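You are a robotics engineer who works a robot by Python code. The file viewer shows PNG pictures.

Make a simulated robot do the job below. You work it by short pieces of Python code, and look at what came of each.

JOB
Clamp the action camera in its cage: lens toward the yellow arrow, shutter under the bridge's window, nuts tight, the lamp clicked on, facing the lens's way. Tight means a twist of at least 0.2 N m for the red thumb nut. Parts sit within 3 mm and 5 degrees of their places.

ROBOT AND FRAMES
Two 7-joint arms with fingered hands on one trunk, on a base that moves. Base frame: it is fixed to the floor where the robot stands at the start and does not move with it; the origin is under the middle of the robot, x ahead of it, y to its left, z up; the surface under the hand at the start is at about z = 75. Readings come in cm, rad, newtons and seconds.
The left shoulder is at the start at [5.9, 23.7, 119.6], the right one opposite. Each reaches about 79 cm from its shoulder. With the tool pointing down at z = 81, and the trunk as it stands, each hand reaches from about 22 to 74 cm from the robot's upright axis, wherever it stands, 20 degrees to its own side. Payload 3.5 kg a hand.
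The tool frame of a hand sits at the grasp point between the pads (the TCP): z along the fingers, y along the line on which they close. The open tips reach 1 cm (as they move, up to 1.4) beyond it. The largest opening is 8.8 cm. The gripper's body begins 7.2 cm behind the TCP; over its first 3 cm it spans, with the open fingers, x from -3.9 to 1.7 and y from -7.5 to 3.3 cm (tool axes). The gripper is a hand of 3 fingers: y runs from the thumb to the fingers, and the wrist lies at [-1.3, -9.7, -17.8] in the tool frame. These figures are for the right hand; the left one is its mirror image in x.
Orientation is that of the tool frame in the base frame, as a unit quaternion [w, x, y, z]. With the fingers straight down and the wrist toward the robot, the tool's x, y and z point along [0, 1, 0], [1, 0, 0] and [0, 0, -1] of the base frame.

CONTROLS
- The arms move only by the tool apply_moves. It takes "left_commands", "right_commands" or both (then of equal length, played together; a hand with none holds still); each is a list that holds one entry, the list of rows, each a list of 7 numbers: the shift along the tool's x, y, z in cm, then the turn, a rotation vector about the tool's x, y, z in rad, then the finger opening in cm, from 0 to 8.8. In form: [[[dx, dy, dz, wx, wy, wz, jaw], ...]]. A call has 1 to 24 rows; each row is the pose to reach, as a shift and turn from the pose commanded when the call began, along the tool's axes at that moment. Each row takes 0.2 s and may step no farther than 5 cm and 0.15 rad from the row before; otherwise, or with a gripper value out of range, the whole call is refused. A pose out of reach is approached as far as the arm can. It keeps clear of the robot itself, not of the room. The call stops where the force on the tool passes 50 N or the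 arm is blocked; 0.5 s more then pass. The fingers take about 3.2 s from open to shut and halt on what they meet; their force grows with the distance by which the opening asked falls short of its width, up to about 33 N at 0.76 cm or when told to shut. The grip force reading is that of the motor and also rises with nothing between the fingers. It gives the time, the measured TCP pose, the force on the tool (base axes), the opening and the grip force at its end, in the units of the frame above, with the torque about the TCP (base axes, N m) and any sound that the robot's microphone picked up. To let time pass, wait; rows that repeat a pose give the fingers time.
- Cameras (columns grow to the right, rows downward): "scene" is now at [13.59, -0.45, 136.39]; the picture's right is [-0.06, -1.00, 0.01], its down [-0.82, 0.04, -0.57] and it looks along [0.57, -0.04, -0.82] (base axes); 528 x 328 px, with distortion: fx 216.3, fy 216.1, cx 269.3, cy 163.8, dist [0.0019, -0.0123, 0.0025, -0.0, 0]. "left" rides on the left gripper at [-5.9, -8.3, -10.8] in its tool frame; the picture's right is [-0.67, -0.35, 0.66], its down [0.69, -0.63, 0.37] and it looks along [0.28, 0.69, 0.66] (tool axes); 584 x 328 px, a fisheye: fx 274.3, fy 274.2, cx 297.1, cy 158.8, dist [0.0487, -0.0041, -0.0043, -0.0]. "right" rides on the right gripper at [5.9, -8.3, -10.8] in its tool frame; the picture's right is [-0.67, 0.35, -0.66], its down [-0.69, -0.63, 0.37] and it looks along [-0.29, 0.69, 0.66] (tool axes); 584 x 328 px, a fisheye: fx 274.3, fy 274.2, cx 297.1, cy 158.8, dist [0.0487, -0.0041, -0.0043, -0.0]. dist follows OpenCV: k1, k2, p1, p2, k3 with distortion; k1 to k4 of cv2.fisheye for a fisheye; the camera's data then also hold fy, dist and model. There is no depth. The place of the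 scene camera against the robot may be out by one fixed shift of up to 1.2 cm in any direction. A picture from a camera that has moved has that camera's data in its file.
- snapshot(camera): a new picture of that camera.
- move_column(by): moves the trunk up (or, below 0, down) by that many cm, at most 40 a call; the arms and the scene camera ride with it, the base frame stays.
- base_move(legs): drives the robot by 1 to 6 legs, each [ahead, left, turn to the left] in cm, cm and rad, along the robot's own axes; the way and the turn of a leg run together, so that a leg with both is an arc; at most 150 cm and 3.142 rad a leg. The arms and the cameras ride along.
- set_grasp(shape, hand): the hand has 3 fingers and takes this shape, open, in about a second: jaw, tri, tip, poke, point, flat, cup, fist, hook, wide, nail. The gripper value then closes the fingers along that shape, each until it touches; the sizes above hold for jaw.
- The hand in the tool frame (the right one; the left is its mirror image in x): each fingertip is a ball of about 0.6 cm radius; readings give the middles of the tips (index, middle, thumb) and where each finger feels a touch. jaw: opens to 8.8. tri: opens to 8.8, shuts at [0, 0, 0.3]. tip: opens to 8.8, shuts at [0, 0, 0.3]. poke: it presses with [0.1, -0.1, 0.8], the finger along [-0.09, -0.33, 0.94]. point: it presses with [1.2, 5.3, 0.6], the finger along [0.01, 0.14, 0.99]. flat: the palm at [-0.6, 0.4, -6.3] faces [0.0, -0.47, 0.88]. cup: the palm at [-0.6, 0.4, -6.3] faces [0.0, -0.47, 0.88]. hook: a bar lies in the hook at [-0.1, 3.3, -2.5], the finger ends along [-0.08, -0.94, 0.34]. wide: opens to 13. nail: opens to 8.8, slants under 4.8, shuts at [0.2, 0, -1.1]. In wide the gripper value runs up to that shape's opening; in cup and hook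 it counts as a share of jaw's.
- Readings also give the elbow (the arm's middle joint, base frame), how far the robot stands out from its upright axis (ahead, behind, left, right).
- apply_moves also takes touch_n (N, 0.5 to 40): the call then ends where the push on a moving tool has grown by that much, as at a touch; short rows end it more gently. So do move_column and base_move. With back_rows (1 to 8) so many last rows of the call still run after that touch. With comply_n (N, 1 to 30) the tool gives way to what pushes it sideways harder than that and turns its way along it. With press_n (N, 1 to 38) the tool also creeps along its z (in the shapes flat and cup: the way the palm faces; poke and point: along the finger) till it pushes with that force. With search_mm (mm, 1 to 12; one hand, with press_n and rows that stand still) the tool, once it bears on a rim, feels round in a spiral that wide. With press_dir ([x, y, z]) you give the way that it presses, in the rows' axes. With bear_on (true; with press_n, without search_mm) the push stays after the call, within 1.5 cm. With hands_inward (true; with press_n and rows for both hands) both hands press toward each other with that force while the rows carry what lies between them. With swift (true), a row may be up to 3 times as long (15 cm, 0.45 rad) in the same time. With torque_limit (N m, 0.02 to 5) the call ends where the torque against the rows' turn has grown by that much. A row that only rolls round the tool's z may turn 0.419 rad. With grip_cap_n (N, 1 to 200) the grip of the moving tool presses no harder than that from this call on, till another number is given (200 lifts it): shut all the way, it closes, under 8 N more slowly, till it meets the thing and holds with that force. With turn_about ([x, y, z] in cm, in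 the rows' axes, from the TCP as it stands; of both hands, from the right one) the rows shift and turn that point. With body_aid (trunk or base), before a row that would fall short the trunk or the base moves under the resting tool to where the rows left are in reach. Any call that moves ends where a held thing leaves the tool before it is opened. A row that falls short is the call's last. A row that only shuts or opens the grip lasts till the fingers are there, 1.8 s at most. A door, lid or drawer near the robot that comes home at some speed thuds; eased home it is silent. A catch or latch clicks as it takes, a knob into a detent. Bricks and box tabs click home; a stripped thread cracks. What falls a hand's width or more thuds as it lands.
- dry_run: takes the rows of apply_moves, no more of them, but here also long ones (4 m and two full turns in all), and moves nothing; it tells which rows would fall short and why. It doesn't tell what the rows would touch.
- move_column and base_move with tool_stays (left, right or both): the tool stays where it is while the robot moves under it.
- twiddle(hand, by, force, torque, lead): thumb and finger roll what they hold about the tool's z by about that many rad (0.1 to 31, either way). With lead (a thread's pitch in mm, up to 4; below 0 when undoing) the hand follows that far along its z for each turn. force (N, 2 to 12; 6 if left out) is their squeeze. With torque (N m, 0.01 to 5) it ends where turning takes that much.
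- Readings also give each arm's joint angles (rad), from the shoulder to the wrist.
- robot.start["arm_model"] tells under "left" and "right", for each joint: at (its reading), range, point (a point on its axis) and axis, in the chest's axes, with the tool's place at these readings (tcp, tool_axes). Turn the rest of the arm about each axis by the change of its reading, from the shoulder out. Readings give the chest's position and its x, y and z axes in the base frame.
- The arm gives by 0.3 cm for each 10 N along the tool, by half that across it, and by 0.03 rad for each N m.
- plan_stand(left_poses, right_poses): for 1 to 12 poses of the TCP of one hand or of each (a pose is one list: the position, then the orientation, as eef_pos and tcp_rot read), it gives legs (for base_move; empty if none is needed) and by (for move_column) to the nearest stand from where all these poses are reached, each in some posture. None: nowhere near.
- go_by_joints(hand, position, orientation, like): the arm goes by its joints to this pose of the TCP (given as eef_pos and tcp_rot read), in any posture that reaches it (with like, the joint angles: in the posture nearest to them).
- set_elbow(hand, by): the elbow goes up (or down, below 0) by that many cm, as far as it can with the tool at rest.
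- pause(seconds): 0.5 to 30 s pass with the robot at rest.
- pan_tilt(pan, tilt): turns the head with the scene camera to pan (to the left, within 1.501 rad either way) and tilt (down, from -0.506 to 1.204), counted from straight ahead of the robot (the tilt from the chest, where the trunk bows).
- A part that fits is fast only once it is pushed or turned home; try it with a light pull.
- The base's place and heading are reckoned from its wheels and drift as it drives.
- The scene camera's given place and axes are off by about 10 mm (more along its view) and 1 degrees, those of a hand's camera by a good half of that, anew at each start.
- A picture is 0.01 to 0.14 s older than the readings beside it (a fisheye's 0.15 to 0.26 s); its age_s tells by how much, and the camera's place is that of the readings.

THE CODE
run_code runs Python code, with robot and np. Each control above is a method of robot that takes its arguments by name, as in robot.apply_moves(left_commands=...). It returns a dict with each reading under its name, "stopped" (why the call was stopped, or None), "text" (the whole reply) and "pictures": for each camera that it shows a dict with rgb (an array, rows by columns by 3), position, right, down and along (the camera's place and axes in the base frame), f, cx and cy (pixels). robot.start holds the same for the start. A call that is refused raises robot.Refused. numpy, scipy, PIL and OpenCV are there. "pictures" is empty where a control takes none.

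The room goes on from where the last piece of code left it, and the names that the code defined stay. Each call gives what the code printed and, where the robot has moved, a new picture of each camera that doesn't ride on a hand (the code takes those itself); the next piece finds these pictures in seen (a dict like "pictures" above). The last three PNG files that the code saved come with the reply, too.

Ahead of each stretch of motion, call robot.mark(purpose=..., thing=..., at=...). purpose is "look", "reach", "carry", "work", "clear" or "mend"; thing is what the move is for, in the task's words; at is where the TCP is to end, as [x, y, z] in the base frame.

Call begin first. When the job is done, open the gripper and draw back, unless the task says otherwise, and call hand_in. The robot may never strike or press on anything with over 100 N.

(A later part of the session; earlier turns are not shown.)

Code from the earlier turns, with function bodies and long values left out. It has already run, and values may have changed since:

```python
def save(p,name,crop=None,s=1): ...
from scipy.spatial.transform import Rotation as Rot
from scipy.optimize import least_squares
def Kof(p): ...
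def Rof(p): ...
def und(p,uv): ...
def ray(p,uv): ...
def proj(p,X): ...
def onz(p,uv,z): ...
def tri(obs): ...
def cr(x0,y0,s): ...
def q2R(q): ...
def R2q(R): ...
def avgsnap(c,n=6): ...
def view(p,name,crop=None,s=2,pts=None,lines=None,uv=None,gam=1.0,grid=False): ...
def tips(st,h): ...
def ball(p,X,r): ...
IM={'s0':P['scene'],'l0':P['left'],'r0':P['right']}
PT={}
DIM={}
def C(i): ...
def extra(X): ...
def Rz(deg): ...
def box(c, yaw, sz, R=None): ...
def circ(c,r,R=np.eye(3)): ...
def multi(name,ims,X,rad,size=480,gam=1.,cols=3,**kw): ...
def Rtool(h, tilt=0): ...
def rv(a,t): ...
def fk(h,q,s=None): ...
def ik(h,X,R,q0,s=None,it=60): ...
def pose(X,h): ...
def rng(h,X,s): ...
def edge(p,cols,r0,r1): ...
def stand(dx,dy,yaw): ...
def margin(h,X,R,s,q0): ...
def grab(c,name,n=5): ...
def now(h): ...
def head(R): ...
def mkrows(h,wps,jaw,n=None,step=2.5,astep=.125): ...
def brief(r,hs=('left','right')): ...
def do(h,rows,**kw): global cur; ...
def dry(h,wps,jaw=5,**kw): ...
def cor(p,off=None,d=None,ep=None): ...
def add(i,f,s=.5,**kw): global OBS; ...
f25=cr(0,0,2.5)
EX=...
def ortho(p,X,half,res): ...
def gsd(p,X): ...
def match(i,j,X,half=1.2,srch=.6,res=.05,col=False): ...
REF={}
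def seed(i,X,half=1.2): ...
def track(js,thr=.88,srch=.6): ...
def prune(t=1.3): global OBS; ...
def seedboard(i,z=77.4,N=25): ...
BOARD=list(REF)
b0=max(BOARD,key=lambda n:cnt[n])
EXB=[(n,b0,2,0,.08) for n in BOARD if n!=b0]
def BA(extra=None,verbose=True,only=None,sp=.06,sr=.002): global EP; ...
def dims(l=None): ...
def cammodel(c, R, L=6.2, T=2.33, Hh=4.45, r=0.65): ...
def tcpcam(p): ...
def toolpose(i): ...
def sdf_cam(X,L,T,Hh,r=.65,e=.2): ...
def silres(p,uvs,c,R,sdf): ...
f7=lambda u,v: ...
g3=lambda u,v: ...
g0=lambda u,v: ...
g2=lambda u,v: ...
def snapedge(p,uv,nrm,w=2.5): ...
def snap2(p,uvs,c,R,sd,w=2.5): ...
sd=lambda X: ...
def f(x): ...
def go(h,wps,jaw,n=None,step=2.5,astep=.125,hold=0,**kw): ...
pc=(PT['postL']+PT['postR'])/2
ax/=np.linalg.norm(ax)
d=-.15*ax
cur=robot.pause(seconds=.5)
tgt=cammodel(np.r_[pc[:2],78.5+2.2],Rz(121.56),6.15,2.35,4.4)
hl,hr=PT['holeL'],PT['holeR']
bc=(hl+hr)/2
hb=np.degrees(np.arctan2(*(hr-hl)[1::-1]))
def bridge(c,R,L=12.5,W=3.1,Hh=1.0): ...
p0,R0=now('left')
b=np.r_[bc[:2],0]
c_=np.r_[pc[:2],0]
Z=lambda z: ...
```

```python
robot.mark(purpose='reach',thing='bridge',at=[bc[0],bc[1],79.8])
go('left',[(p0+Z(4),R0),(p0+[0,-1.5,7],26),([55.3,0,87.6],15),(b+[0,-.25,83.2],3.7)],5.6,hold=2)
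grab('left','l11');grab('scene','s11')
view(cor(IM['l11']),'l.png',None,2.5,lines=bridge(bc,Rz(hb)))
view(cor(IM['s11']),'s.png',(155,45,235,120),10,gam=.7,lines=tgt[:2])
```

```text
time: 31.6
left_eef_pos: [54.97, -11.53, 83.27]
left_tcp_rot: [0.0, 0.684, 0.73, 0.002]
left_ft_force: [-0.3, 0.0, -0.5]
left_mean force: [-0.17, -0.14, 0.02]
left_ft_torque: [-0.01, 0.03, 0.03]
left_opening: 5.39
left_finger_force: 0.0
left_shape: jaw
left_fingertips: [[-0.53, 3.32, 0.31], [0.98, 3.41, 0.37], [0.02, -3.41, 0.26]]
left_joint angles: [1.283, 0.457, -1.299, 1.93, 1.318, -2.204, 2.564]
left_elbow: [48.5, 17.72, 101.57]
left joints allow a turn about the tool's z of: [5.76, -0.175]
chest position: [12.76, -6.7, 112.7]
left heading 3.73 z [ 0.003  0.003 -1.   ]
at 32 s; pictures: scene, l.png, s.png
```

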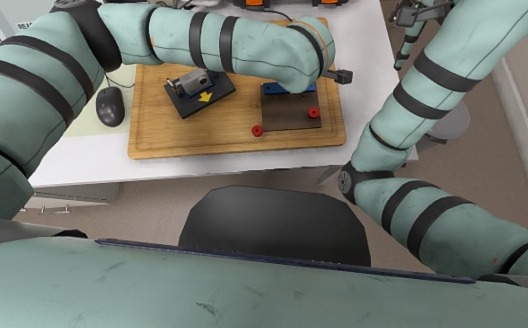

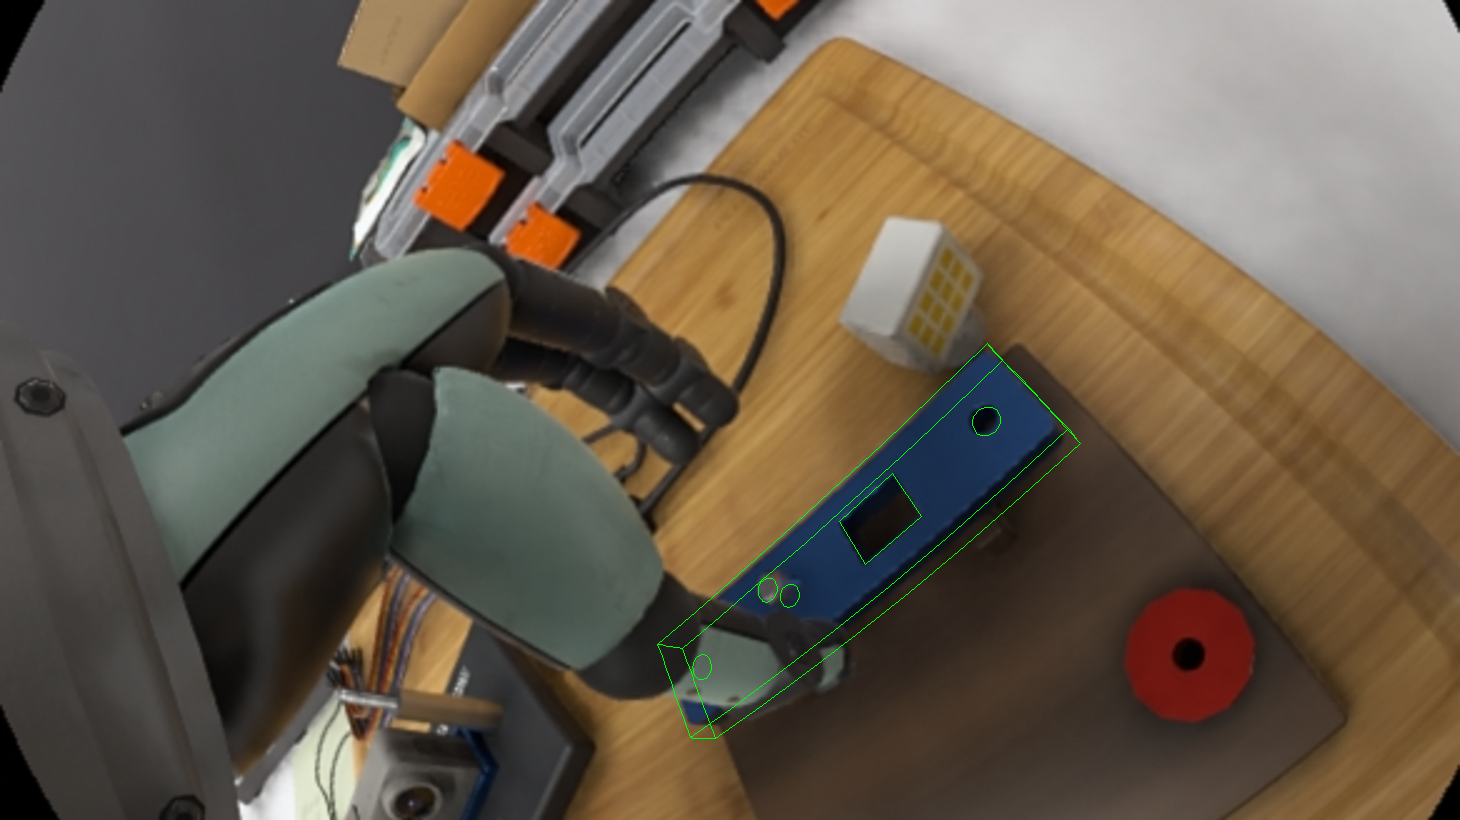

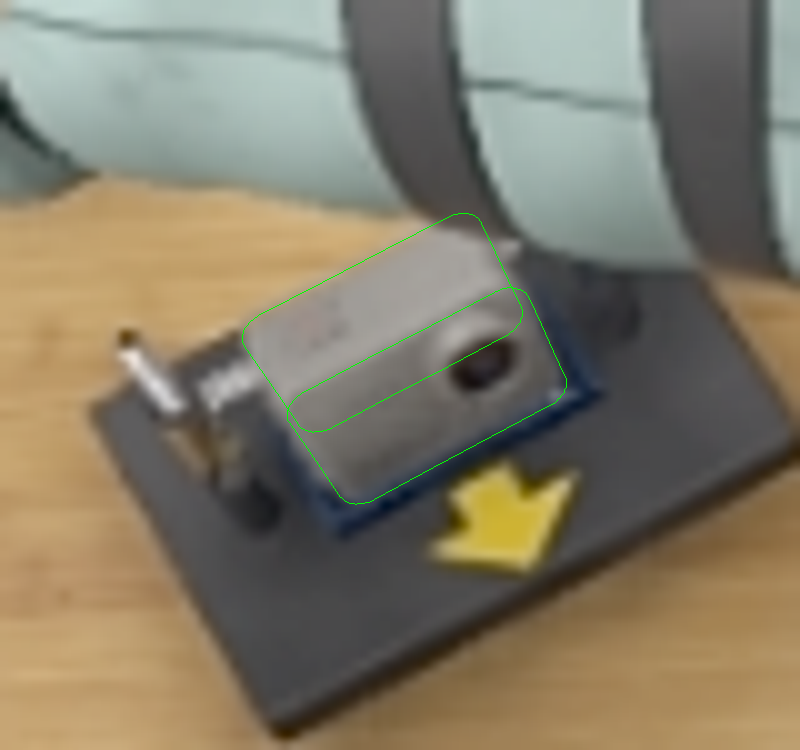

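```python
add('l11',f25,holeR=(986,421),win=(880,519),nut2=(1188,655),lat1=(459,186),lat2=(542,237),trayFR=(1347,717),postR=(333,693))
track(['l11','s11']); BA(EX+EXB,False); prune(); BA(EX+EXB,only=['postL','postR','arrow','holeL','holeR','nut1','nut2']); dims(['l7','l8','l11'])
hl,hr=PT['holeL'],PT['holeR']; bc=(hl+hr)/2; hb=np.degrees(np.arctan2(*(hr-hl)[1::-1]))
T,R=toolpose('l11'); p0,R0=now('left'); print(T,p0,bc,hb)
g=np.r_[bc[:2],bc[2]-.14]+Rz(hb+90)@[.08,0,0]+(p0-T)
go('left',[(g,hb+90)],5.4,step=1.,touch_n=5)
if not cur['stopped']:
    do('left',[[0,0,0,0,0,0,0.],[0,0,0,0,0,0,0.]],grip_cap_n=18)
grab('left','l12')
view(cor(IM['l12']),'l.png',(220,80,480,310),4.5,lines=bridge(bc,Rz(hb),12.4,3,.8),gam=.7)
```

```text
l11 24; s11 11; 
scene [ 0.293  0.136  1.875 -0.011 -0.002 -0.003] +- [0.145 0.128 0.122 0.002 0.002 0.002]
left [ 0.064  0.066  0.12  -0.005  0.007 -0.   ] +- [0.063 0.056 0.073 0.002 0.002 0.002]
right [ 0.658  0.205  0.534  0.009  0.007 -0.01 ] +- [0.087 0.088 0.116 0.003 0.003 0.003]
EP [ 0.057  0.099 -0.   ] chi2 454.1 n 1632 pts 111 it 8
pruned 1
scene [ 0.305  0.133  1.869 -0.012 -0.002 -0.003] +- [0.145 0.128 0.122 0.002 0.002 0.002]
left [ 0.064  0.066  0.121 -0.005  0.007 -0.   ] +- [0.063 0.056 0.073 0.002 0.002 0.002]
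right [ 0.66   0.206  0.535  0.009  0.006 -0.01 ] +- [0.087 0.088 0.116 0.003 0.003 0.003]
EP [ 0.059  0.103 -0.   ] chi2 449.0 n 1630 pts 111 it 8
arrow [51.806  8.202 78.532] sd [0.05 0.05 0.1 ] err s0:0.5 r0:0.8 l0:0.7 l2:0.2 r2:0.7 l6:0.4 l7:0.4
holeL [54.63  -6.232 79.813] sd [0.05 0.05 0.1 ] err s0:0.2 r0:0.1 l0:0.2 l4:0.2 l3:0.2 l2:0.3 r2:0.2 r3:0.4
holeR [ 55.283 -16.218  79.808] sd [0.06 0.05 0.1 ] err s0:0.1 r0:0.3 l0:0.4 l4:0.6 l2:0.3 r2:0.5 r3:0.5 l11:0.7
nut1 [44.35  -3.527 78.483] sd [0.06 0.06 0.13] err s0:0.3 r0:0.2 l0:0.1 l2:0.3 r2:0.2
nut2 [ 48.501 -16.837  79.213] sd [0.06 0.06 0.15] err s0:0.2 r0:0.0 r2:0.6 r3:0.1 l11:0.3
postL [53.361 15.095 85.256] sd [0.07 0.08 0.12] err s0:0.5 l0:0.4 l6:0.2
postR [58.607  6.597 85.348] sd [0.05 0.05 0.1 ] err s0:1.2 r0:0.3 l0:1.3 l4:0.4 l6:0.3 l7:0.3 l11:2.7
l7 [-0.     0.022 -0.035] [ 0.9 -0.5  2.2]
l8 [-0.057 -0.018  0.027] [-0.2  0.8 -1. ]
l11 [-0.033 -0.007  0.019] [0.1 0.2 0.4]
[ 55.012 -11.278  83.135] [ 54.97 -11.53  83.27] [ 54.956 -11.225  79.81 ] -86.25604895466257
time: 33.5
left_eef_pos: [54.89, -11.37, 79.61]
left_tcp_rot: [0.0, 0.684, 0.73, 0.001]
left_ft_force: [0.8, 0.1, -0.9]
left_ft_torque: [-0.01, -0.04, 0.01]
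left_opening: 5.33
left_finger_force: 0.2
left_shape: jaw
left_fingertips: [[-0.53, 3.32, 0.31], [0.82, 3.3, 0.3], [0.02, -3.41, 0.26]]
left_joint angles: [1.222, 0.44, -1.344, 1.878, 1.187, -2.115, 2.513]
left_elbow: [47.71, 17.93, 99.64]
left joints allow a turn about the tool's z of: [1.396, -0.349]
chest position: [12.76, -6.7, 112.7]
left heading 3.73 z [ 0.001  0.001 -1.   ]
time: 35.5
left_eef_pos: [54.89, -11.39, 79.61]
left_tcp_rot: [0.0, 0.684, 0.73, 0.002]
left_ft_force: [-0.4, -0.2, 0.8]
left_mean force: [0.08, -0.04, -0.12]
left_ft_torque: [-0.01, -0.01, 0.0]
left_opening: 2.2
left_finger_force: 18.0
left_shape: jaw
left_fingertips: [[-0.43, 1.63, 0.27], [1.02, 1.57, 0.27], [0.02, -1.85, 0.18]]
left_touch: [[-0.42, 1.37, 0.32], [0.99, 1.22, 0.38], [0.01, -1.55, 0.23]]
left_joint angles: [1.223, 0.44, -1.344, 1.878, 1.187, -2.114, 2.515]
left_elbow: [47.71, 17.93, 99.64]
left joints allow a turn about the tool's z of: [1.396, -0.349]
chest position: [12.76, -6.7, 112.7]
left heading 3.73 z [ 0.003  0.003 -1.   ]
at 36 s; pictures: scene, l.png
```

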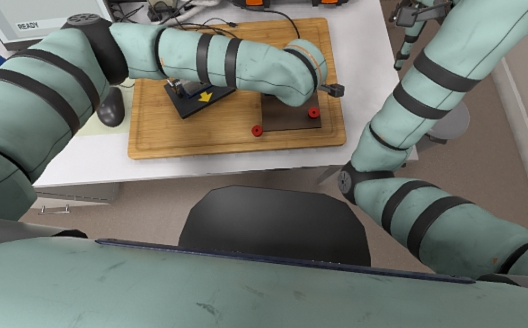

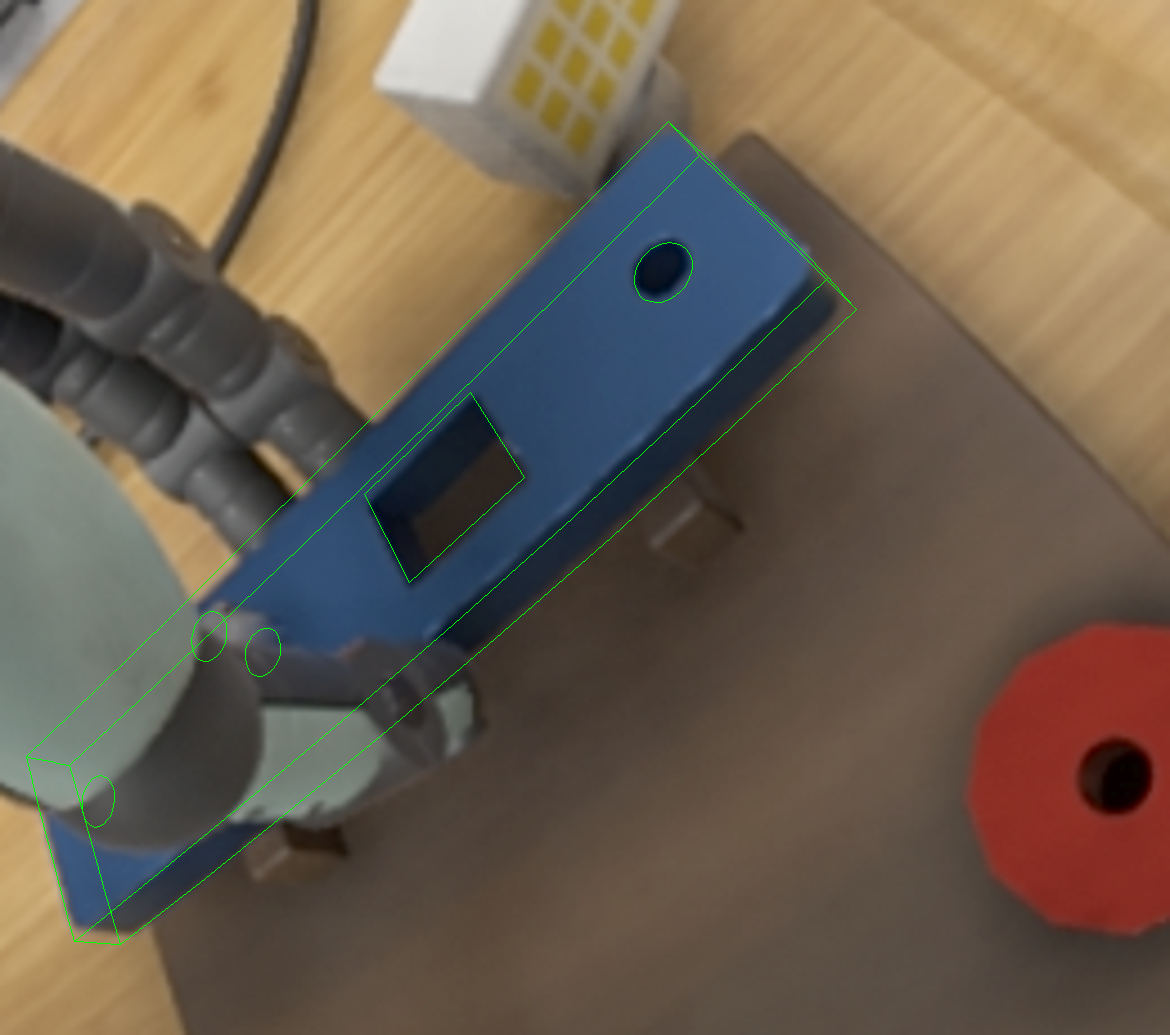

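```python
pc=(PT['postL']+PT['postR'])/2; c_=np.r_[pc[:2],0]; ax=PT['postL']-PT['postR']; ax[2]=0; ax/=np.linalg.norm(ax); ha=np.degrees(np.arctan2(ax[1],ax[0])); print(ha)
p0,R0=now('left'); t=c_+[0,-.22,0]+Rz(ha+90)@[.08,0,0]
robot.mark(purpose='carry',thing='bridge',at=list(t+Z(83.6)))
go('left',[(p0+Z(3),R0),([55.2,-6.5,87.3],-32),([55.6,2,88.6],-90),(t+Z(87.2),ha+90)],0.,hold=2)
if not cur['stopped']: cur=robot.pause(seconds=.5)
grab('left','l13');grab('scene','s13')
view(cor(IM['l13']),'l.png',None,2.5,pts=np.array([PT['postL'],PT['postR'],PT['arrow']]),gam=.8)
view(cor(IM['s13']),'s.png',(145,25,245,125),9,gam=.7,pts=np.array([PT['postL'],PT['postR']]))
```

```text
121.68595571197935
time: 41.0
left_eef_pos: [56.0, 10.54, 87.18]
left_tcp_rot: [0.0, 0.872, -0.489, -0.001]
left_ft_force: [0.5, 0.1, -0.5]
left_mean force: [-0.23, -0.02, -0.51]
left_ft_torque: [0.0, 0.01, 0.0]
left_opening: 2.1
left_finger_force: 17.6
left_shape: jaw
left_fingertips: [[-0.49, 1.56, 0.28], [1.02, 1.57, 0.27], [0.02, -1.85, 0.18]]
left_touch: [[-0.54, 1.25, 0.31], [1.01, 1.18, 0.28], [0.0, -1.56, 0.2]]
left_joint angles: [1.182, 1.068, -1.04, 1.62, 2.676, -1.953, -1.093]
left_elbow: [44.38, 34.63, 107.72]
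left joints allow a turn about the tool's z of: [2.967, -3.142]
chest position: [12.66, -6.68, 112.6]
left heading -148.57 z [-0.002  0.001 -1.   ]
at 42 s; pictures: scene, l.png, s.png
```

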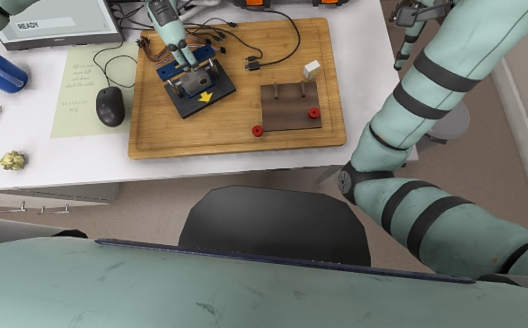

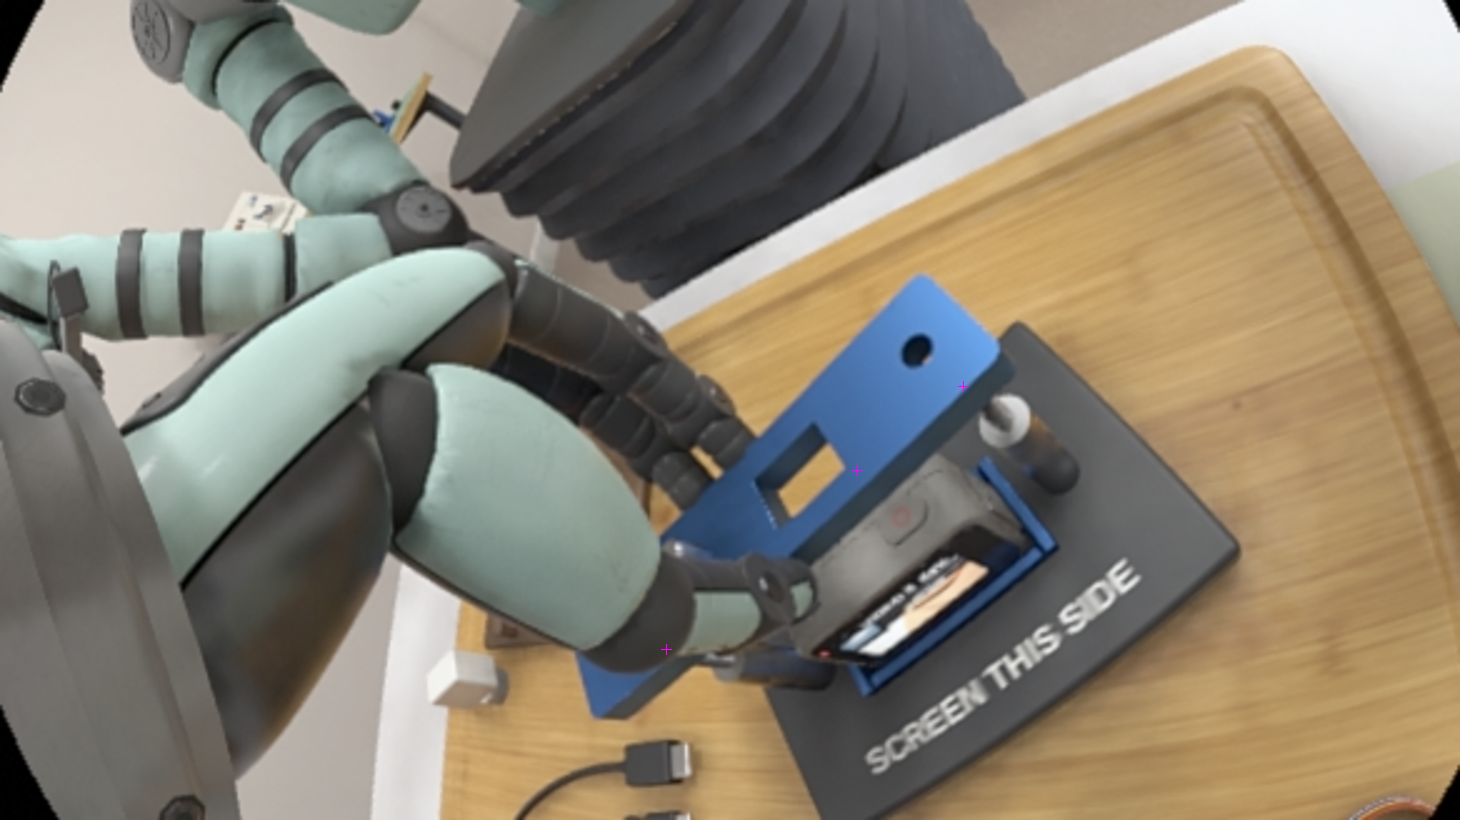

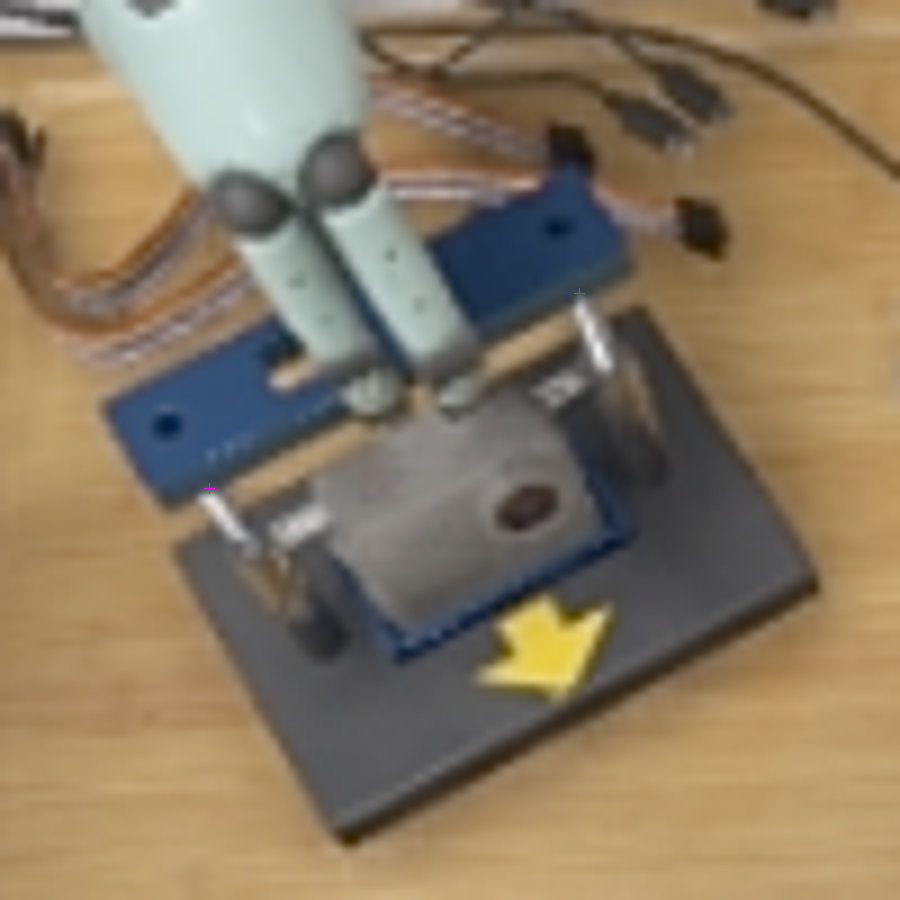

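```python
add('l13',f25,plFL=(1019,321),plBL=(1241,548),usb=(649,762),ua=(682,761))
add('l7',f25,plFL=(885,819))
seedboard('l13',76.96,14); BOARD+= [n for n in REF if REF[n][0]=='l13']
fw=Rz(90)@ax
for t_ in (-3,-1.2,.6,2.6): seed('l13',np.r_[pc[:2],78.53]-fw*3.3+ax*t_,.8)
EXB=[(n,b0,2,0,.08) for n in BOARD if n!=b0 and 42<PT[n][0]<72 and -21<PT[n][1]<23]
track([i for i in IM if i not in('s4','s5','s6','s9','s10')]); BA(EX+EXB,False); prune(1.0); BA(EX+EXB,only=['postL','postR','arrow','plFL','plBL','plFR','plBR']); dims(['l5','l7','l8','l10','l11','l12','l13','s13'])
def post(X,zs=83.1,zt=85.35,p=None):
    return [circ([X[0],X[1],zs],.6),circ([X[0],X[1],78.5],.6),circ([X[0],X[1],zs],.25),circ([X[0],X[1],zt],.25)]
multi('a.png',['l4','l7','l8','l11','l13','r0'],PT['postR']-Z(2.6),3.6,gam=.7,lines=post(PT['postR']))
multi('b.png',['l2','l7','l6','s13','l13','r0'],PT['postL']-Z(2.6),3.6,gam=.7,lines=post(PT['postL']))
```

```text
s0 5; l0 6; r0 6; s1 8; s2 7; l2 7; r2 2; s3 7; l3 2; r3 0; l4 2; l5 2; l6 2; l7 2; s7 3; l8 2; s8 3; l9 4; l10 3; l11 0; s11 0; l12 16; l13 2; s13 29; 
scene [ 0.294  0.162  1.887 -0.01  -0.003 -0.001] +- [0.13  0.12  0.114 0.002 0.002 0.002]
left [ 0.076  0.107  0.059 -0.004  0.005  0.   ] +- [0.061 0.047 0.066 0.002 0.002 0.002]
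right [ 0.661  0.24   0.532  0.012  0.006 -0.008] +- [0.084 0.087 0.112 0.003 0.003 0.003]
EP [ 0.047  0.117 -0.001] chi2 595.3 n 1902 pts 122 it 8
pruned 23
scene [ 0.296  0.167  1.889 -0.01  -0.003 -0.002] +- [0.13  0.12  0.114 0.002 0.002 0.002]
left [ 0.074  0.108  0.06  -0.004  0.005  0.   ] +- [0.061 0.047 0.066 0.002 0.002 0.002]
right [ 0.656  0.241  0.535  0.012  0.007 -0.008] +- [0.084 0.087 0.112 0.003 0.003 0.003]
EP [ 0.042  0.113 -0.001] chi2 489.7 n 1856 pts 122 it 8
arrow [51.833  8.236 78.571] sd [0.04 0.04 0.1 ] err s0:0.5 r0:0.8 l0:0.7 l2:0.3 r2:0.6 l6:0.4 l7:0.4
plBL [56.548 19.937 78.25 ] sd [0.05 0.05 0.11] err s0:0.4 l0:0.5 l2:0.8 l13:0.5
plBR [64.225  7.283 78.375] sd [0.04 0.04 0.1 ] err r0:0.9 l0:0.4 l4:0.4 l3:0.6 l2:0.8 l6:0.1 l5:0.4 l7:0.4
plFL [47.849 14.463 78.271] sd [0.05 0.05 0.1 ] err s0:0.6 r0:1.5 l0:0.7 l2:1.0 l13:1.4 l7:0.8
plFR [55.583  1.934 78.314] sd [0.04 0.03 0.1 ] err s0:0.3 r0:1.1 l0:0.0 l4:0.4 l3:0.2 l2:0.6 l6:0.4 l5:0.8 l7:0.3
postL [53.382 15.134 85.294] sd [0.06 0.07 0.12] err s0:0.5 l0:0.4 l6:0.2
postR [58.641  6.626 85.368] sd [0.04 0.04 0.09] err s0:1.1 r0:0.4 l0:1.3 l4:0.4 l6:0.3 l7:0.3 l11:3.0
l5 [ 0.04  -0.046 -0.026] [ 0.2 -0.1 -0.9]
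l7 [0.042 0.023 0.002] [ 1.3 -1.4  2. ]
l8 [-0.009  0.007  0.054] [ 0.3 -0.3 -1. ]
l10 [-0.132 -0.003  0.025] [ 0.1  2.1 -0.5]
l11 [ 0.022  0.    -0.   ] [-0.1 -0.  -0.4]
l12 [-0.038  0.012  0.024] [0.5 0.  1.5]
l13 [ 0.002  0.013 -0.003] [-0.2  0.3  0.4]
s13 [ 0.028  0.008 -0.019] [ 0.3 -0.2 -0.2]
l4 (478, 11) 4.3636
l7 (368, 119) 4.6154
l8 (298, 54) 3.2432
l11 (126, 247) 7.0588
l13 (244, 214) 4.898
r0 (79, 7) 9.6
l2 (362, 190) 7.2727
l7 (271, 214) 5.2174
l6 (270, 221) 5.2174
s13 (159, 72) 17.1429
l13 (345, 112) 4.2105
r0 (13, -17) 10.0
at 42 s; pictures: a.png, b.png
```

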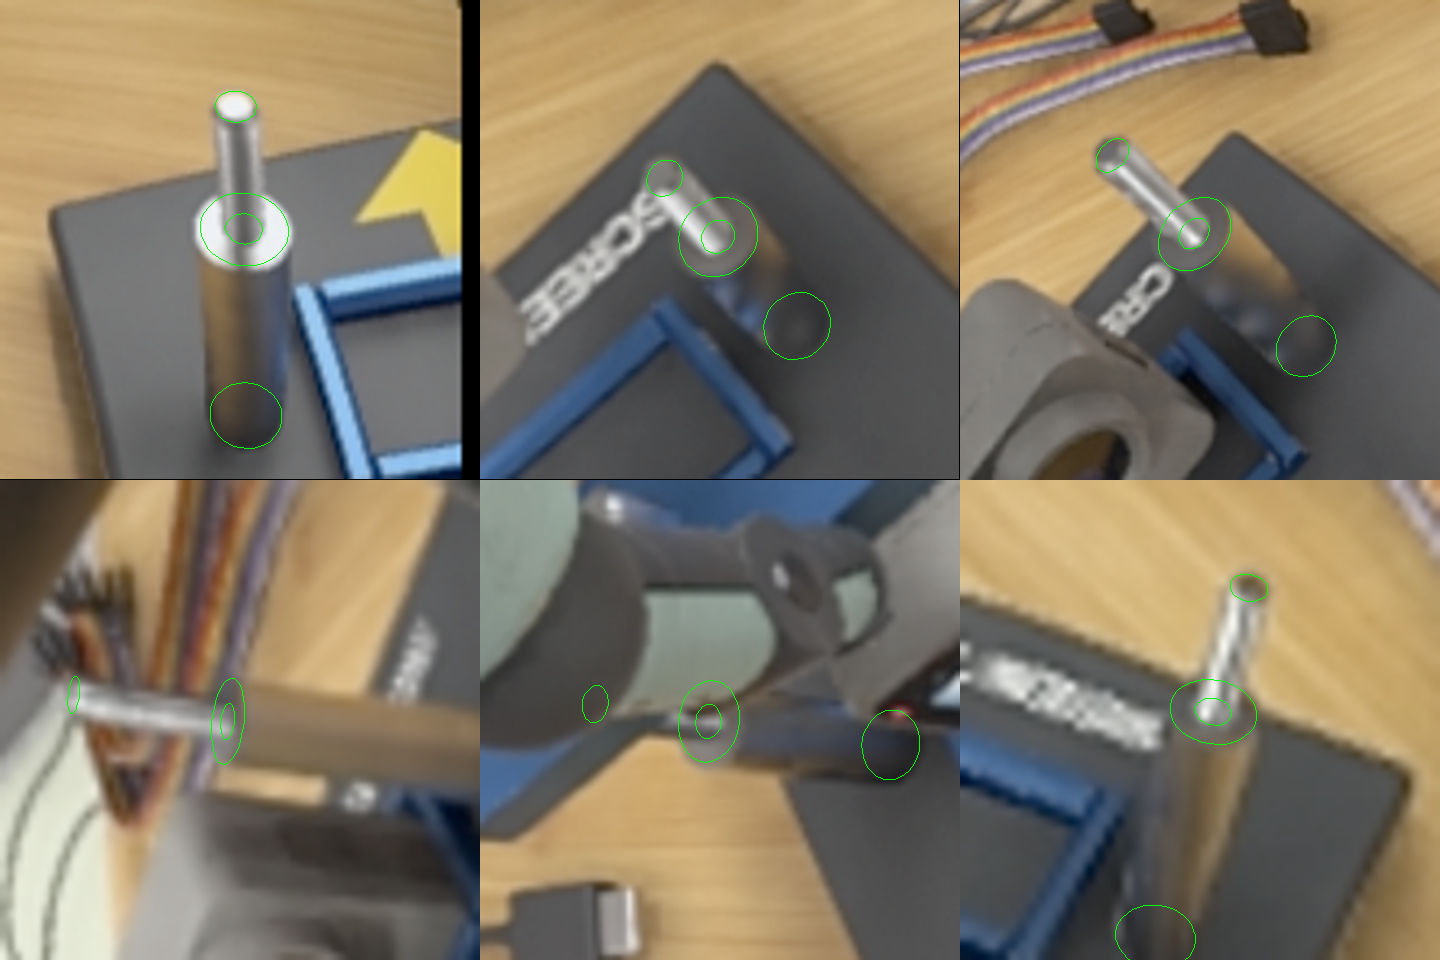

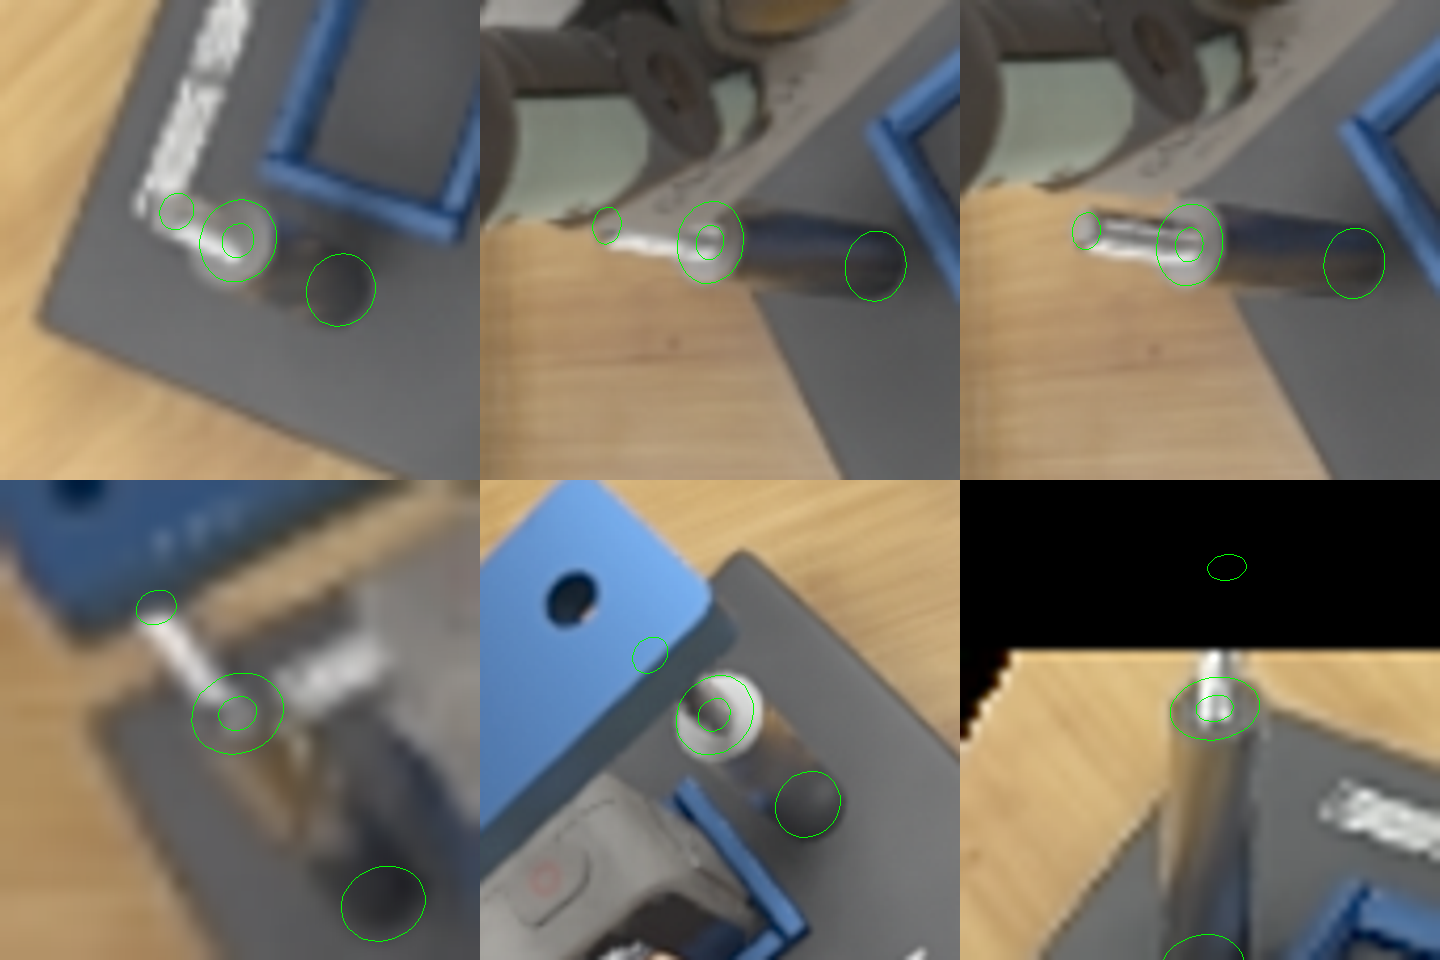

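```python
def mt(x0,y0,s,k): return lambda u,v:cr(x0,y0,s)(u-480*(k%3),v-480*(k//3))
add('l4',mt(478,11,4.3636,0),.3,shR=(243,231),postR=(235,106));add('l7',mt(368,119,4.6154,1),.4,shR=(719,240));add('l8',mt(298,54,3.2432,2),.5,shR=(1196,238),postR=(1110,154));add('l13',mt(244,214,4.898,4),.6,shR=(709,724));add('r0',mt(79,7,9.6,5),.5,shR=(1213,710));add('l11',mt(126,247,7.0588,3),.6,shR=(227,722),postR=(72,695))
add('l2',mt(362,190,7.2727,0),.4,shL=(236,245));add('l7',mt(271,214,5.2174,1),.4,shL=(711,246));add('l6',mt(270,221,5.2174,2),.4,shL=(1190,247));add('l13',mt(345,112,4.2105,4),.3,shL=(719,716));add('r0',mt(13,-17,10,5),.5,shL=(1215,708))
EX=[e for e in EX if e[0]!='postL']+[('shL','shR',2,0,.02),('postL','postR',2,0,.02)]+[('post'+s_,'sh'+s_,a_,0,.02) for s_ in 'LR' for a_ in (0,1)]
BA(EX+EXB,only=['postL','postR','shL','shR','holeL','holeR']); print(np.linalg.norm(PT['shL']-PT['shR']))
def seg(a,b,n=10): return np.linspace(a,b,n)
def edgefit(model,x0,prior,imsw,iters=(3,2,1.5,1.2),sig=.35,thr=10):
    x=np.array(x0,float)
    for w in iters:
        data=[]
        for i,p in imsw.items():
            cs=model(x,i); uv=[proj(p,c) for c in cs]; tg=[np.gradient(u,axis=0) for u in uv]; uv=np.concatenate(uv); tg=np.concatenate(tg); n=np.c_[tg[:,1],-tg[:,0]]; n/=np.linalg.norm(n,axis=1,keepdims=True)
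            o,q=snapedge(p,uv,n,w if p['cam']!='scene' else min(w,1.3)); H_,W_=p['rgb'].shape[:2]; ok=(q>thr)&(uv[:,0]>3)&(uv[:,1]>3)&(uv[:,0]<W_-4)&(uv[:,1]<H_-4); data.append((i,p,o,n,ok))
        def f(y): return np.concatenate([(((proj(p,np.concatenate(model(y,i)))-o)*n).sum(1))[ok]/sig for i,p,o,n,ok in data]+[(y-x0)/prior])
        s=least_squares(f,x,loss='soft_l1',x_scale=np.array(prior)); x=s.x
    print('fit',x,'\n  sd',np.sqrt(np.diag(np.linalg.inv(s.jac.T@s.jac))),'rms',np.sqrt(np.mean(s.fun**2))*sig)
    return x,{i:o[ok] for i,p,o,n,ok in data}
def brloc(i,L=12.4,W=3.,wx=1.55,wl=1.8,ww=1.4,r=.33,Hh=.8):
    # local x toward the window, y = lens side in the cage (fingers), z up, origin top centre
    a,b=wx-wl/2,wx+wl/2; h=ww/2
    win=[seg([a+.2,h,0],[b-.2,h,0],6),seg([a+.2,-h,0],[b-.2,-h,0],6),seg([a,-h+.2,0],[a,h-.2,0],5),seg([b,-h+.2,0],[b,h-.2,0],5)]
    hR=circ([5,0,0],r)[::2];hL=circ([-5,0,0],r)[::2]
    if i[0]=='s': return [hR[::2],hL[::2],seg([2.6,-W/2,0],[5.8,-W/2,0],7),seg([-5,-W/2,0],[-2.4,-W/2,0],6),seg([1.5,W/2,-Hh],[4.3,W/2,-Hh],7),seg([-4.6,W/2,-Hh],[-2,W/2,-Hh],7),seg([L/2,-1.1,0],[L/2,1.1,0],5)]
    out=win+[hR,seg([1.6,W/2,0],[5.7,W/2,0],14),seg([L/2,-1.1,0],[L/2,1.1,0],8),seg([1.4,-W/2,0],[5.7,-W/2,0],14)]
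    if i!='l11': out+=[seg([-L/2,-1.1,0],[-L/2,-.1,0],6),seg([-5.8,-W/2,0],[-4.,-W/2,0],7)]
    return out
def brR(x): return Rz(x[3])@Rot.from_rotvec([x[4],x[5],0]).as_matrix()
hl,hr=PT['holeL'],PT['holeR']; bc=(hl+hr)/2; hb=np.degrees(np.arctan2(*(hr-hl)[1::-1]))
m0=lambda x,i:[c@brR(x).T+x[:3] for c in brloc(i,*x[6:])]
xb0,e=edgefit(m0,np.r_[bc,hb,0,0,12.4,3,1.55,1.8,1.4,.33],[.1,.1,.1,1,.002,.002]+[.1]*6,{i:C(i) for i in ['l11','l12','r3','l3','r2','l2']})
BD=xb0[6:]
T12,R12=toolpose('l12');T13,R13=toolpose('l13'); c13=T13+R13@R12.T@(xb0[:3]-T12); Rb=R13@R12.T@brR(xb0); print(c13,np.degrees(np.arctan2(Rb[1,0],Rb[0,0])))
m1=lambda x,i:[c@brR(x).T+x[:3] for c in brloc(i,*BD)]
xb,e=edgefit(m1,np.r_[c13,np.degrees(np.arctan2(Rb[1,0],Rb[0,0])),0,0],[.3,.3,.3,3,.1,.1],{i:C(i) for i in ['l13','s13']},iters=(4,3,2,1.5,1.2))
view(C('l13'),'l.png',(220,90,440,300),5,lines=m1(xb,'l13'),uv=e['l13'],gam=.7)
view(C('s13'),'s.png',(150,35,230,105),12,lines=m1(xb,'s13'),uv=e['s13'],gam=.7)
for s_,k in ((1,'postL'),(-1,'postR')): print(k,PT[k],'hole bottom',xb[:3]+brR(xb)@[5*s_,0,-.8])
```

```text
scene [ 0.3    0.161  1.891 -0.01  -0.003 -0.002] +- [0.128 0.117 0.114 0.002 0.002 0.002]
left [ 0.076  0.095  0.065 -0.005  0.005  0.   ] +- [0.06  0.045 0.065 0.002 0.002 0.002]
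right [ 0.654  0.249  0.545  0.012  0.007 -0.008] +- [0.083 0.086 0.111 0.003 0.003 0.003]
EP [ 0.04   0.121 -0.001] chi2 494.8 n 1880 pts 124 it 8
holeL [54.653 -6.205 79.83 ] sd [0.04 0.04 0.1 ] err s0:0.2 r0:0.1 l0:0.2 l4:0.2 l3:0.2 l2:0.3 r2:0.2 r3:0.4
holeR [ 55.3   -16.194  79.824] sd [0.05 0.05 0.1 ] err s0:0.1 r0:0.3 l0:0.3 l4:0.4 l2:0.2 r2:0.5 r3:0.5 l11:0.8
postL [53.373 15.163 85.35 ] sd [0.04 0.04 0.09] err s0:0.7 l0:0.1 l6:0.9
postR [58.651  6.631 85.36 ] sd [0.03 0.03 0.09] err s0:1.1 r0:0.4 l0:1.3 l6:0.2 l7:0.4 l4:0.1 l8:0.5 l11:0.2
shL [53.371 15.174 83.036] sd [0.04 0.04 0.09] err l2:0.3 l7:0.3 l6:0.1 l13:0.1 r0:0.3
shR [58.639  6.626 83.039] sd [0.03 0.03 0.09] err l4:0.2 l7:0.3 l8:0.6 l13:0.6 r0:0.5 l11:0.7
10.040977495932594
code28:12: RuntimeWarning: invalid value encountered in divide
  out.append(u+n*(ww@s)/ww.sum()); q.append(g[k] if 2<k<len(s)-3 else 0)
fit [ 54.891 -11.188  79.865 -85.401  -0.001   0.001  12.427   2.835   1.552   1.868   1.36    0.327] 
  sd [0.006 0.003 0.007 0.074 0.002 0.001 0.009 0.008 0.006 0.009 0.016 0.004] rms 0.3464983728333954
[56.138 10.848 87.427] 122.3931744303464
fit [ 56.195  10.844  87.397 122.204  -0.003  -0.01 ] 
  sd [0.006 0.006 0.008 0.087 0.004 0.002] rms 0.20929315815238442
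postL [53.373 15.163 85.35 ] hole bottom [53.528 15.083 86.645]
postR [58.651  6.631 85.36 ] hole bottom [58.858  6.622 86.549]
at 42 s; pictures: l.png, s.png
```

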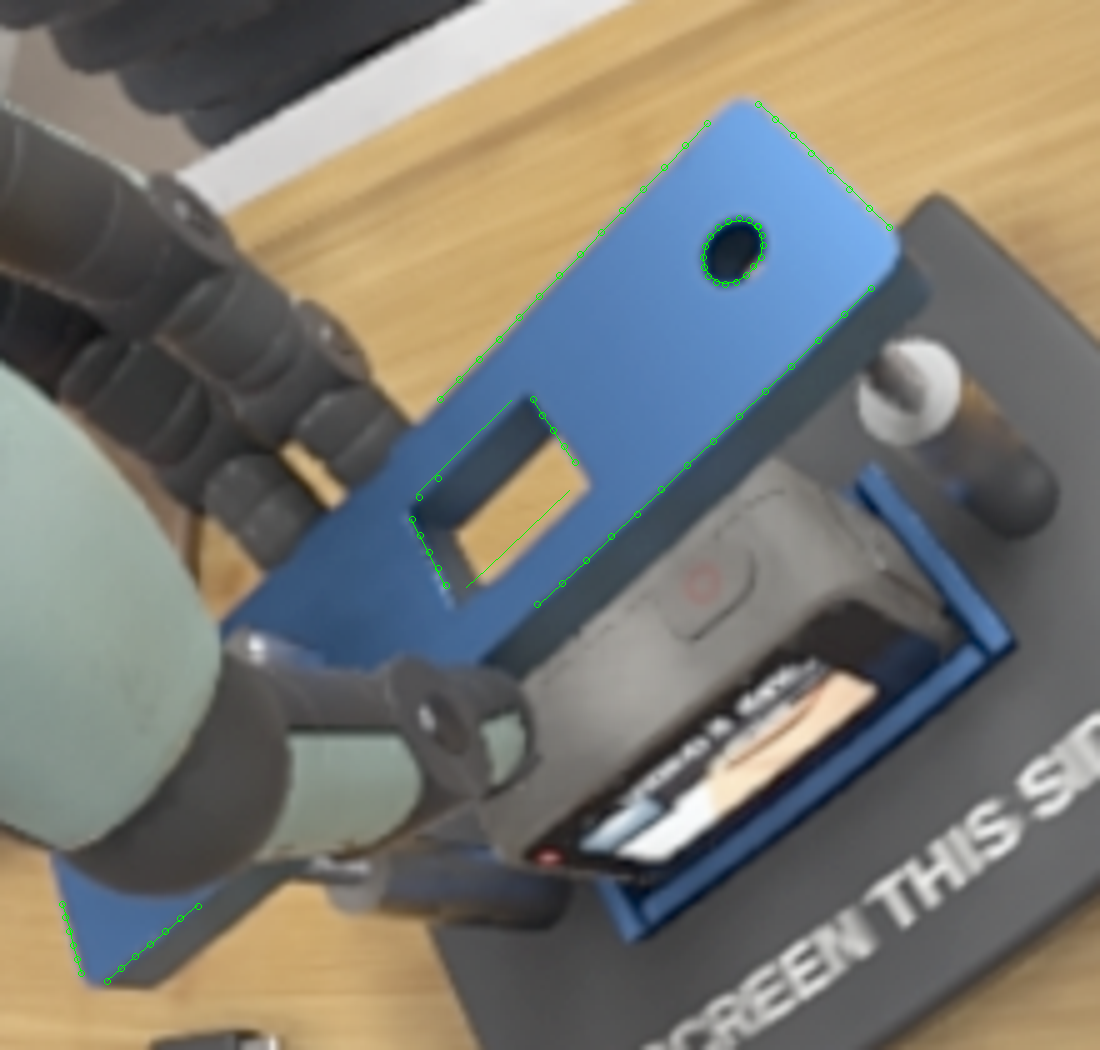

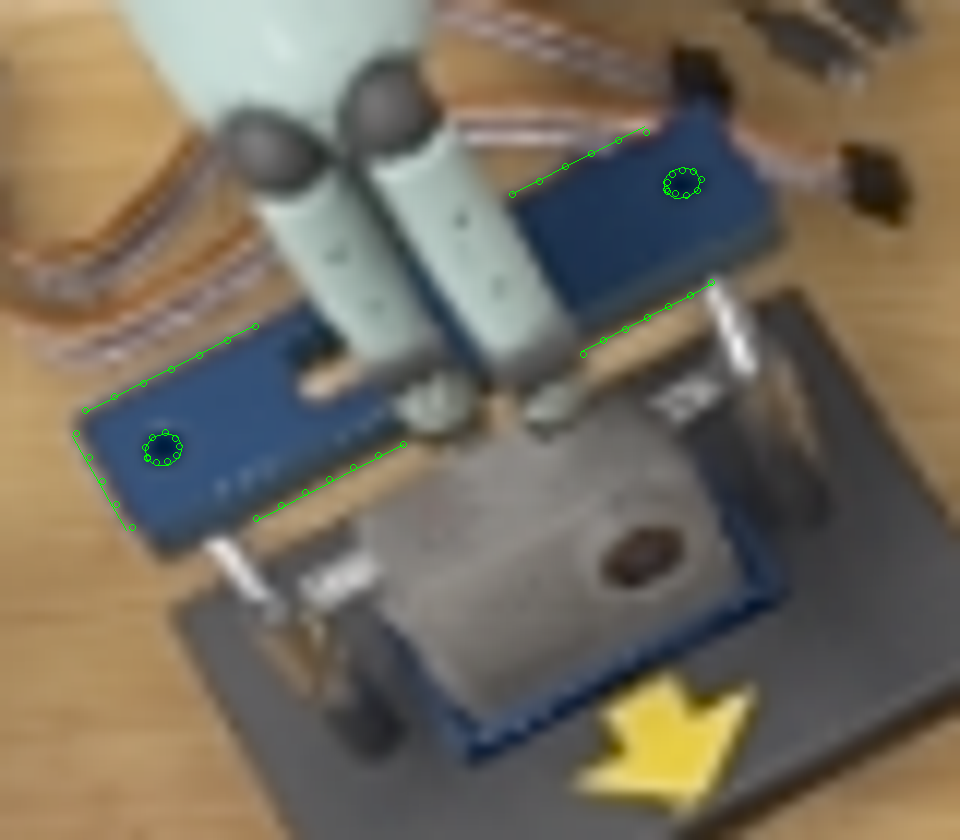

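```python
import warnings; warnings.filterwarnings('ignore')
def m2(x,i):
    L,W,wx,wl,ww,r,Hh=x[6:]; cs=brloc(i,*x[6:])
    if i[0]=='l': cs=cs+[seg([4.9,-W/2,-Hh],[5.8,-W/2,-Hh],4),seg([1.4,-W/2,-Hh],[4,-W/2,-Hh],8),seg([-5.8,-W/2,-Hh],[-3.8,-W/2,-Hh],7)]
    return [c@brR(x).T+x[:3] for c in cs]
xb,e=edgefit(m2,np.r_[xb[:6],12.4,2.8,1.55,1.8,1.6,.33,.8],[.3,.3,.3,3,.1,.1]+[.01,.01,.05,.05,.05,.05,.03],{i:C(i) for i in ['l13','s13']},iters=(3,2,1.5,1.2))
def holes(xb):
    d=[]
    for s_,k in ((1,'L'),(-1,'R')):
        X=(PT['post'+k]+PT['sh'+k])/2; h_=xb[:3]+brR(xb)@[5*s_,0,-.8]; X[2]=PT['post'+k][2]; print(k,X,'hole bottom',h_,'d',X-h_); d.append(X-h_)
    a=(PT['postL']+PT['shL']-PT['postR']-PT['shR']); dy=np.degrees(np.arctan2(a[1],a[0]))-xb[3]; print('dyaw',dy); return (d[0]+d[1])/2,dy
d,dy=holes(xb)
p0,R0=now('left'); Rn=Rz(xb[3]+dy)@brR(xb).T@R0
go('left',[(p0+d+Z(.25),Rn)],0.,n=3,hold=2,touch_n=2)
grab('left','l14');grab('scene','s14'); track(['l14','s14']); BA(EX+EXB,False)
xb,e=edgefit(m2,np.r_[xb[:3]+d+Z(.25),xb[3]+dy,0,0,xb[6:]],[.3,.3,.3,3,.1,.1]+[.002]*7,{i:C(i) for i in ['l14','s14']},iters=(3,2,1.5,1.2))
d,dy=holes(xb)
view(C('l14'),'l.png',(220,90,440,300),5,lines=m2(xb,'l14')+[circ(PT['shL'],.65),circ(PT['shR'],.65)],gam=.7)
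```

```text
fit [ 56.206  10.856  87.42  122.136   0.01   -0.01   12.402   2.801   1.567   1.857   1.605   0.334   0.861] 
  sd [0.006 0.006 0.008 0.078 0.005 0.002 0.009 0.009 0.008 0.013 0.019 0.005 0.012] rms 0.17601988606249877
L [53.372 15.168 85.35 ] hole bottom [53.536 15.092 86.669] d [-0.164  0.076 -1.319]
R [58.645  6.628 85.36 ] hole bottom [58.855  6.624 86.572] d [-0.21   0.004 -1.211]
dyaw -0.44351554833184537
time: 42.7
left_eef_pos: [55.85, 10.58, 86.1]
left_tcp_rot: [0.0, 0.87, -0.493, 0.003]
left_ft_force: [-0.3, 0.0, -0.7]
left_mean force: [-0.26, -0.22, -0.66]
left_ft_torque: [-0.02, 0.04, 0.01]
left_opening: 2.1
left_finger_force: 18.6
left_shape: jaw
left_fingertips: [[-0.49, 1.56, 0.28], [1.02, 1.57, 0.27], [0.02, -1.85, 0.18]]
left_touch: [[-0.52, 1.26, 0.26], [1.03, 1.21, 0.29], [0.02, -1.65, 0.1]]
left_joint angles: [1.155, 1.061, -1.035, 1.621, 2.644, -1.941, -1.115]
left_elbow: [44.1, 34.72, 107.39]
left joints allow a turn about the tool's z of: [2.967, -3.142]
chest position: [12.65, -6.68, 112.6]
left heading -149.08 z [ 0.005 -0.003 -1.   ]
l14 8; s14 31; 
scene [ 0.311  0.174  1.894 -0.01  -0.003 -0.002] +- [0.124 0.114 0.112 0.002 0.002 0.002]
left [ 0.074  0.097  0.057 -0.005  0.005  0.   ] +- [0.06  0.044 0.063 0.002 0.001 0.002]
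right [ 0.652  0.255  0.548  0.012  0.007 -0.008] +- [0.083 0.086 0.111 0.003 0.003 0.003]
EP [ 0.033  0.118 -0.001] chi2 514.7 n 1960 pts 125 it 8
fit [ 56.047  10.985  86.33  121.575   0.006  -0.005  12.402   2.802   1.567   1.857   1.605   0.335   0.861] 
  sd [0.005 0.005 0.008 0.079 0.004 0.002 0.002 0.002 0.002 0.002 0.002 0.002 0.002] rms 0.1598819686927766
L [53.367 15.169 85.35 ] hole bottom [53.423 15.246 85.556] d [-0.056 -0.077 -0.206]
R [58.641  6.628 85.36 ] hole bottom [58.659  6.727 85.505] d [-0.018 -0.098 -0.145]
dyaw 0.12258361107402038
at 43 s; pictures: scene, l.png
```

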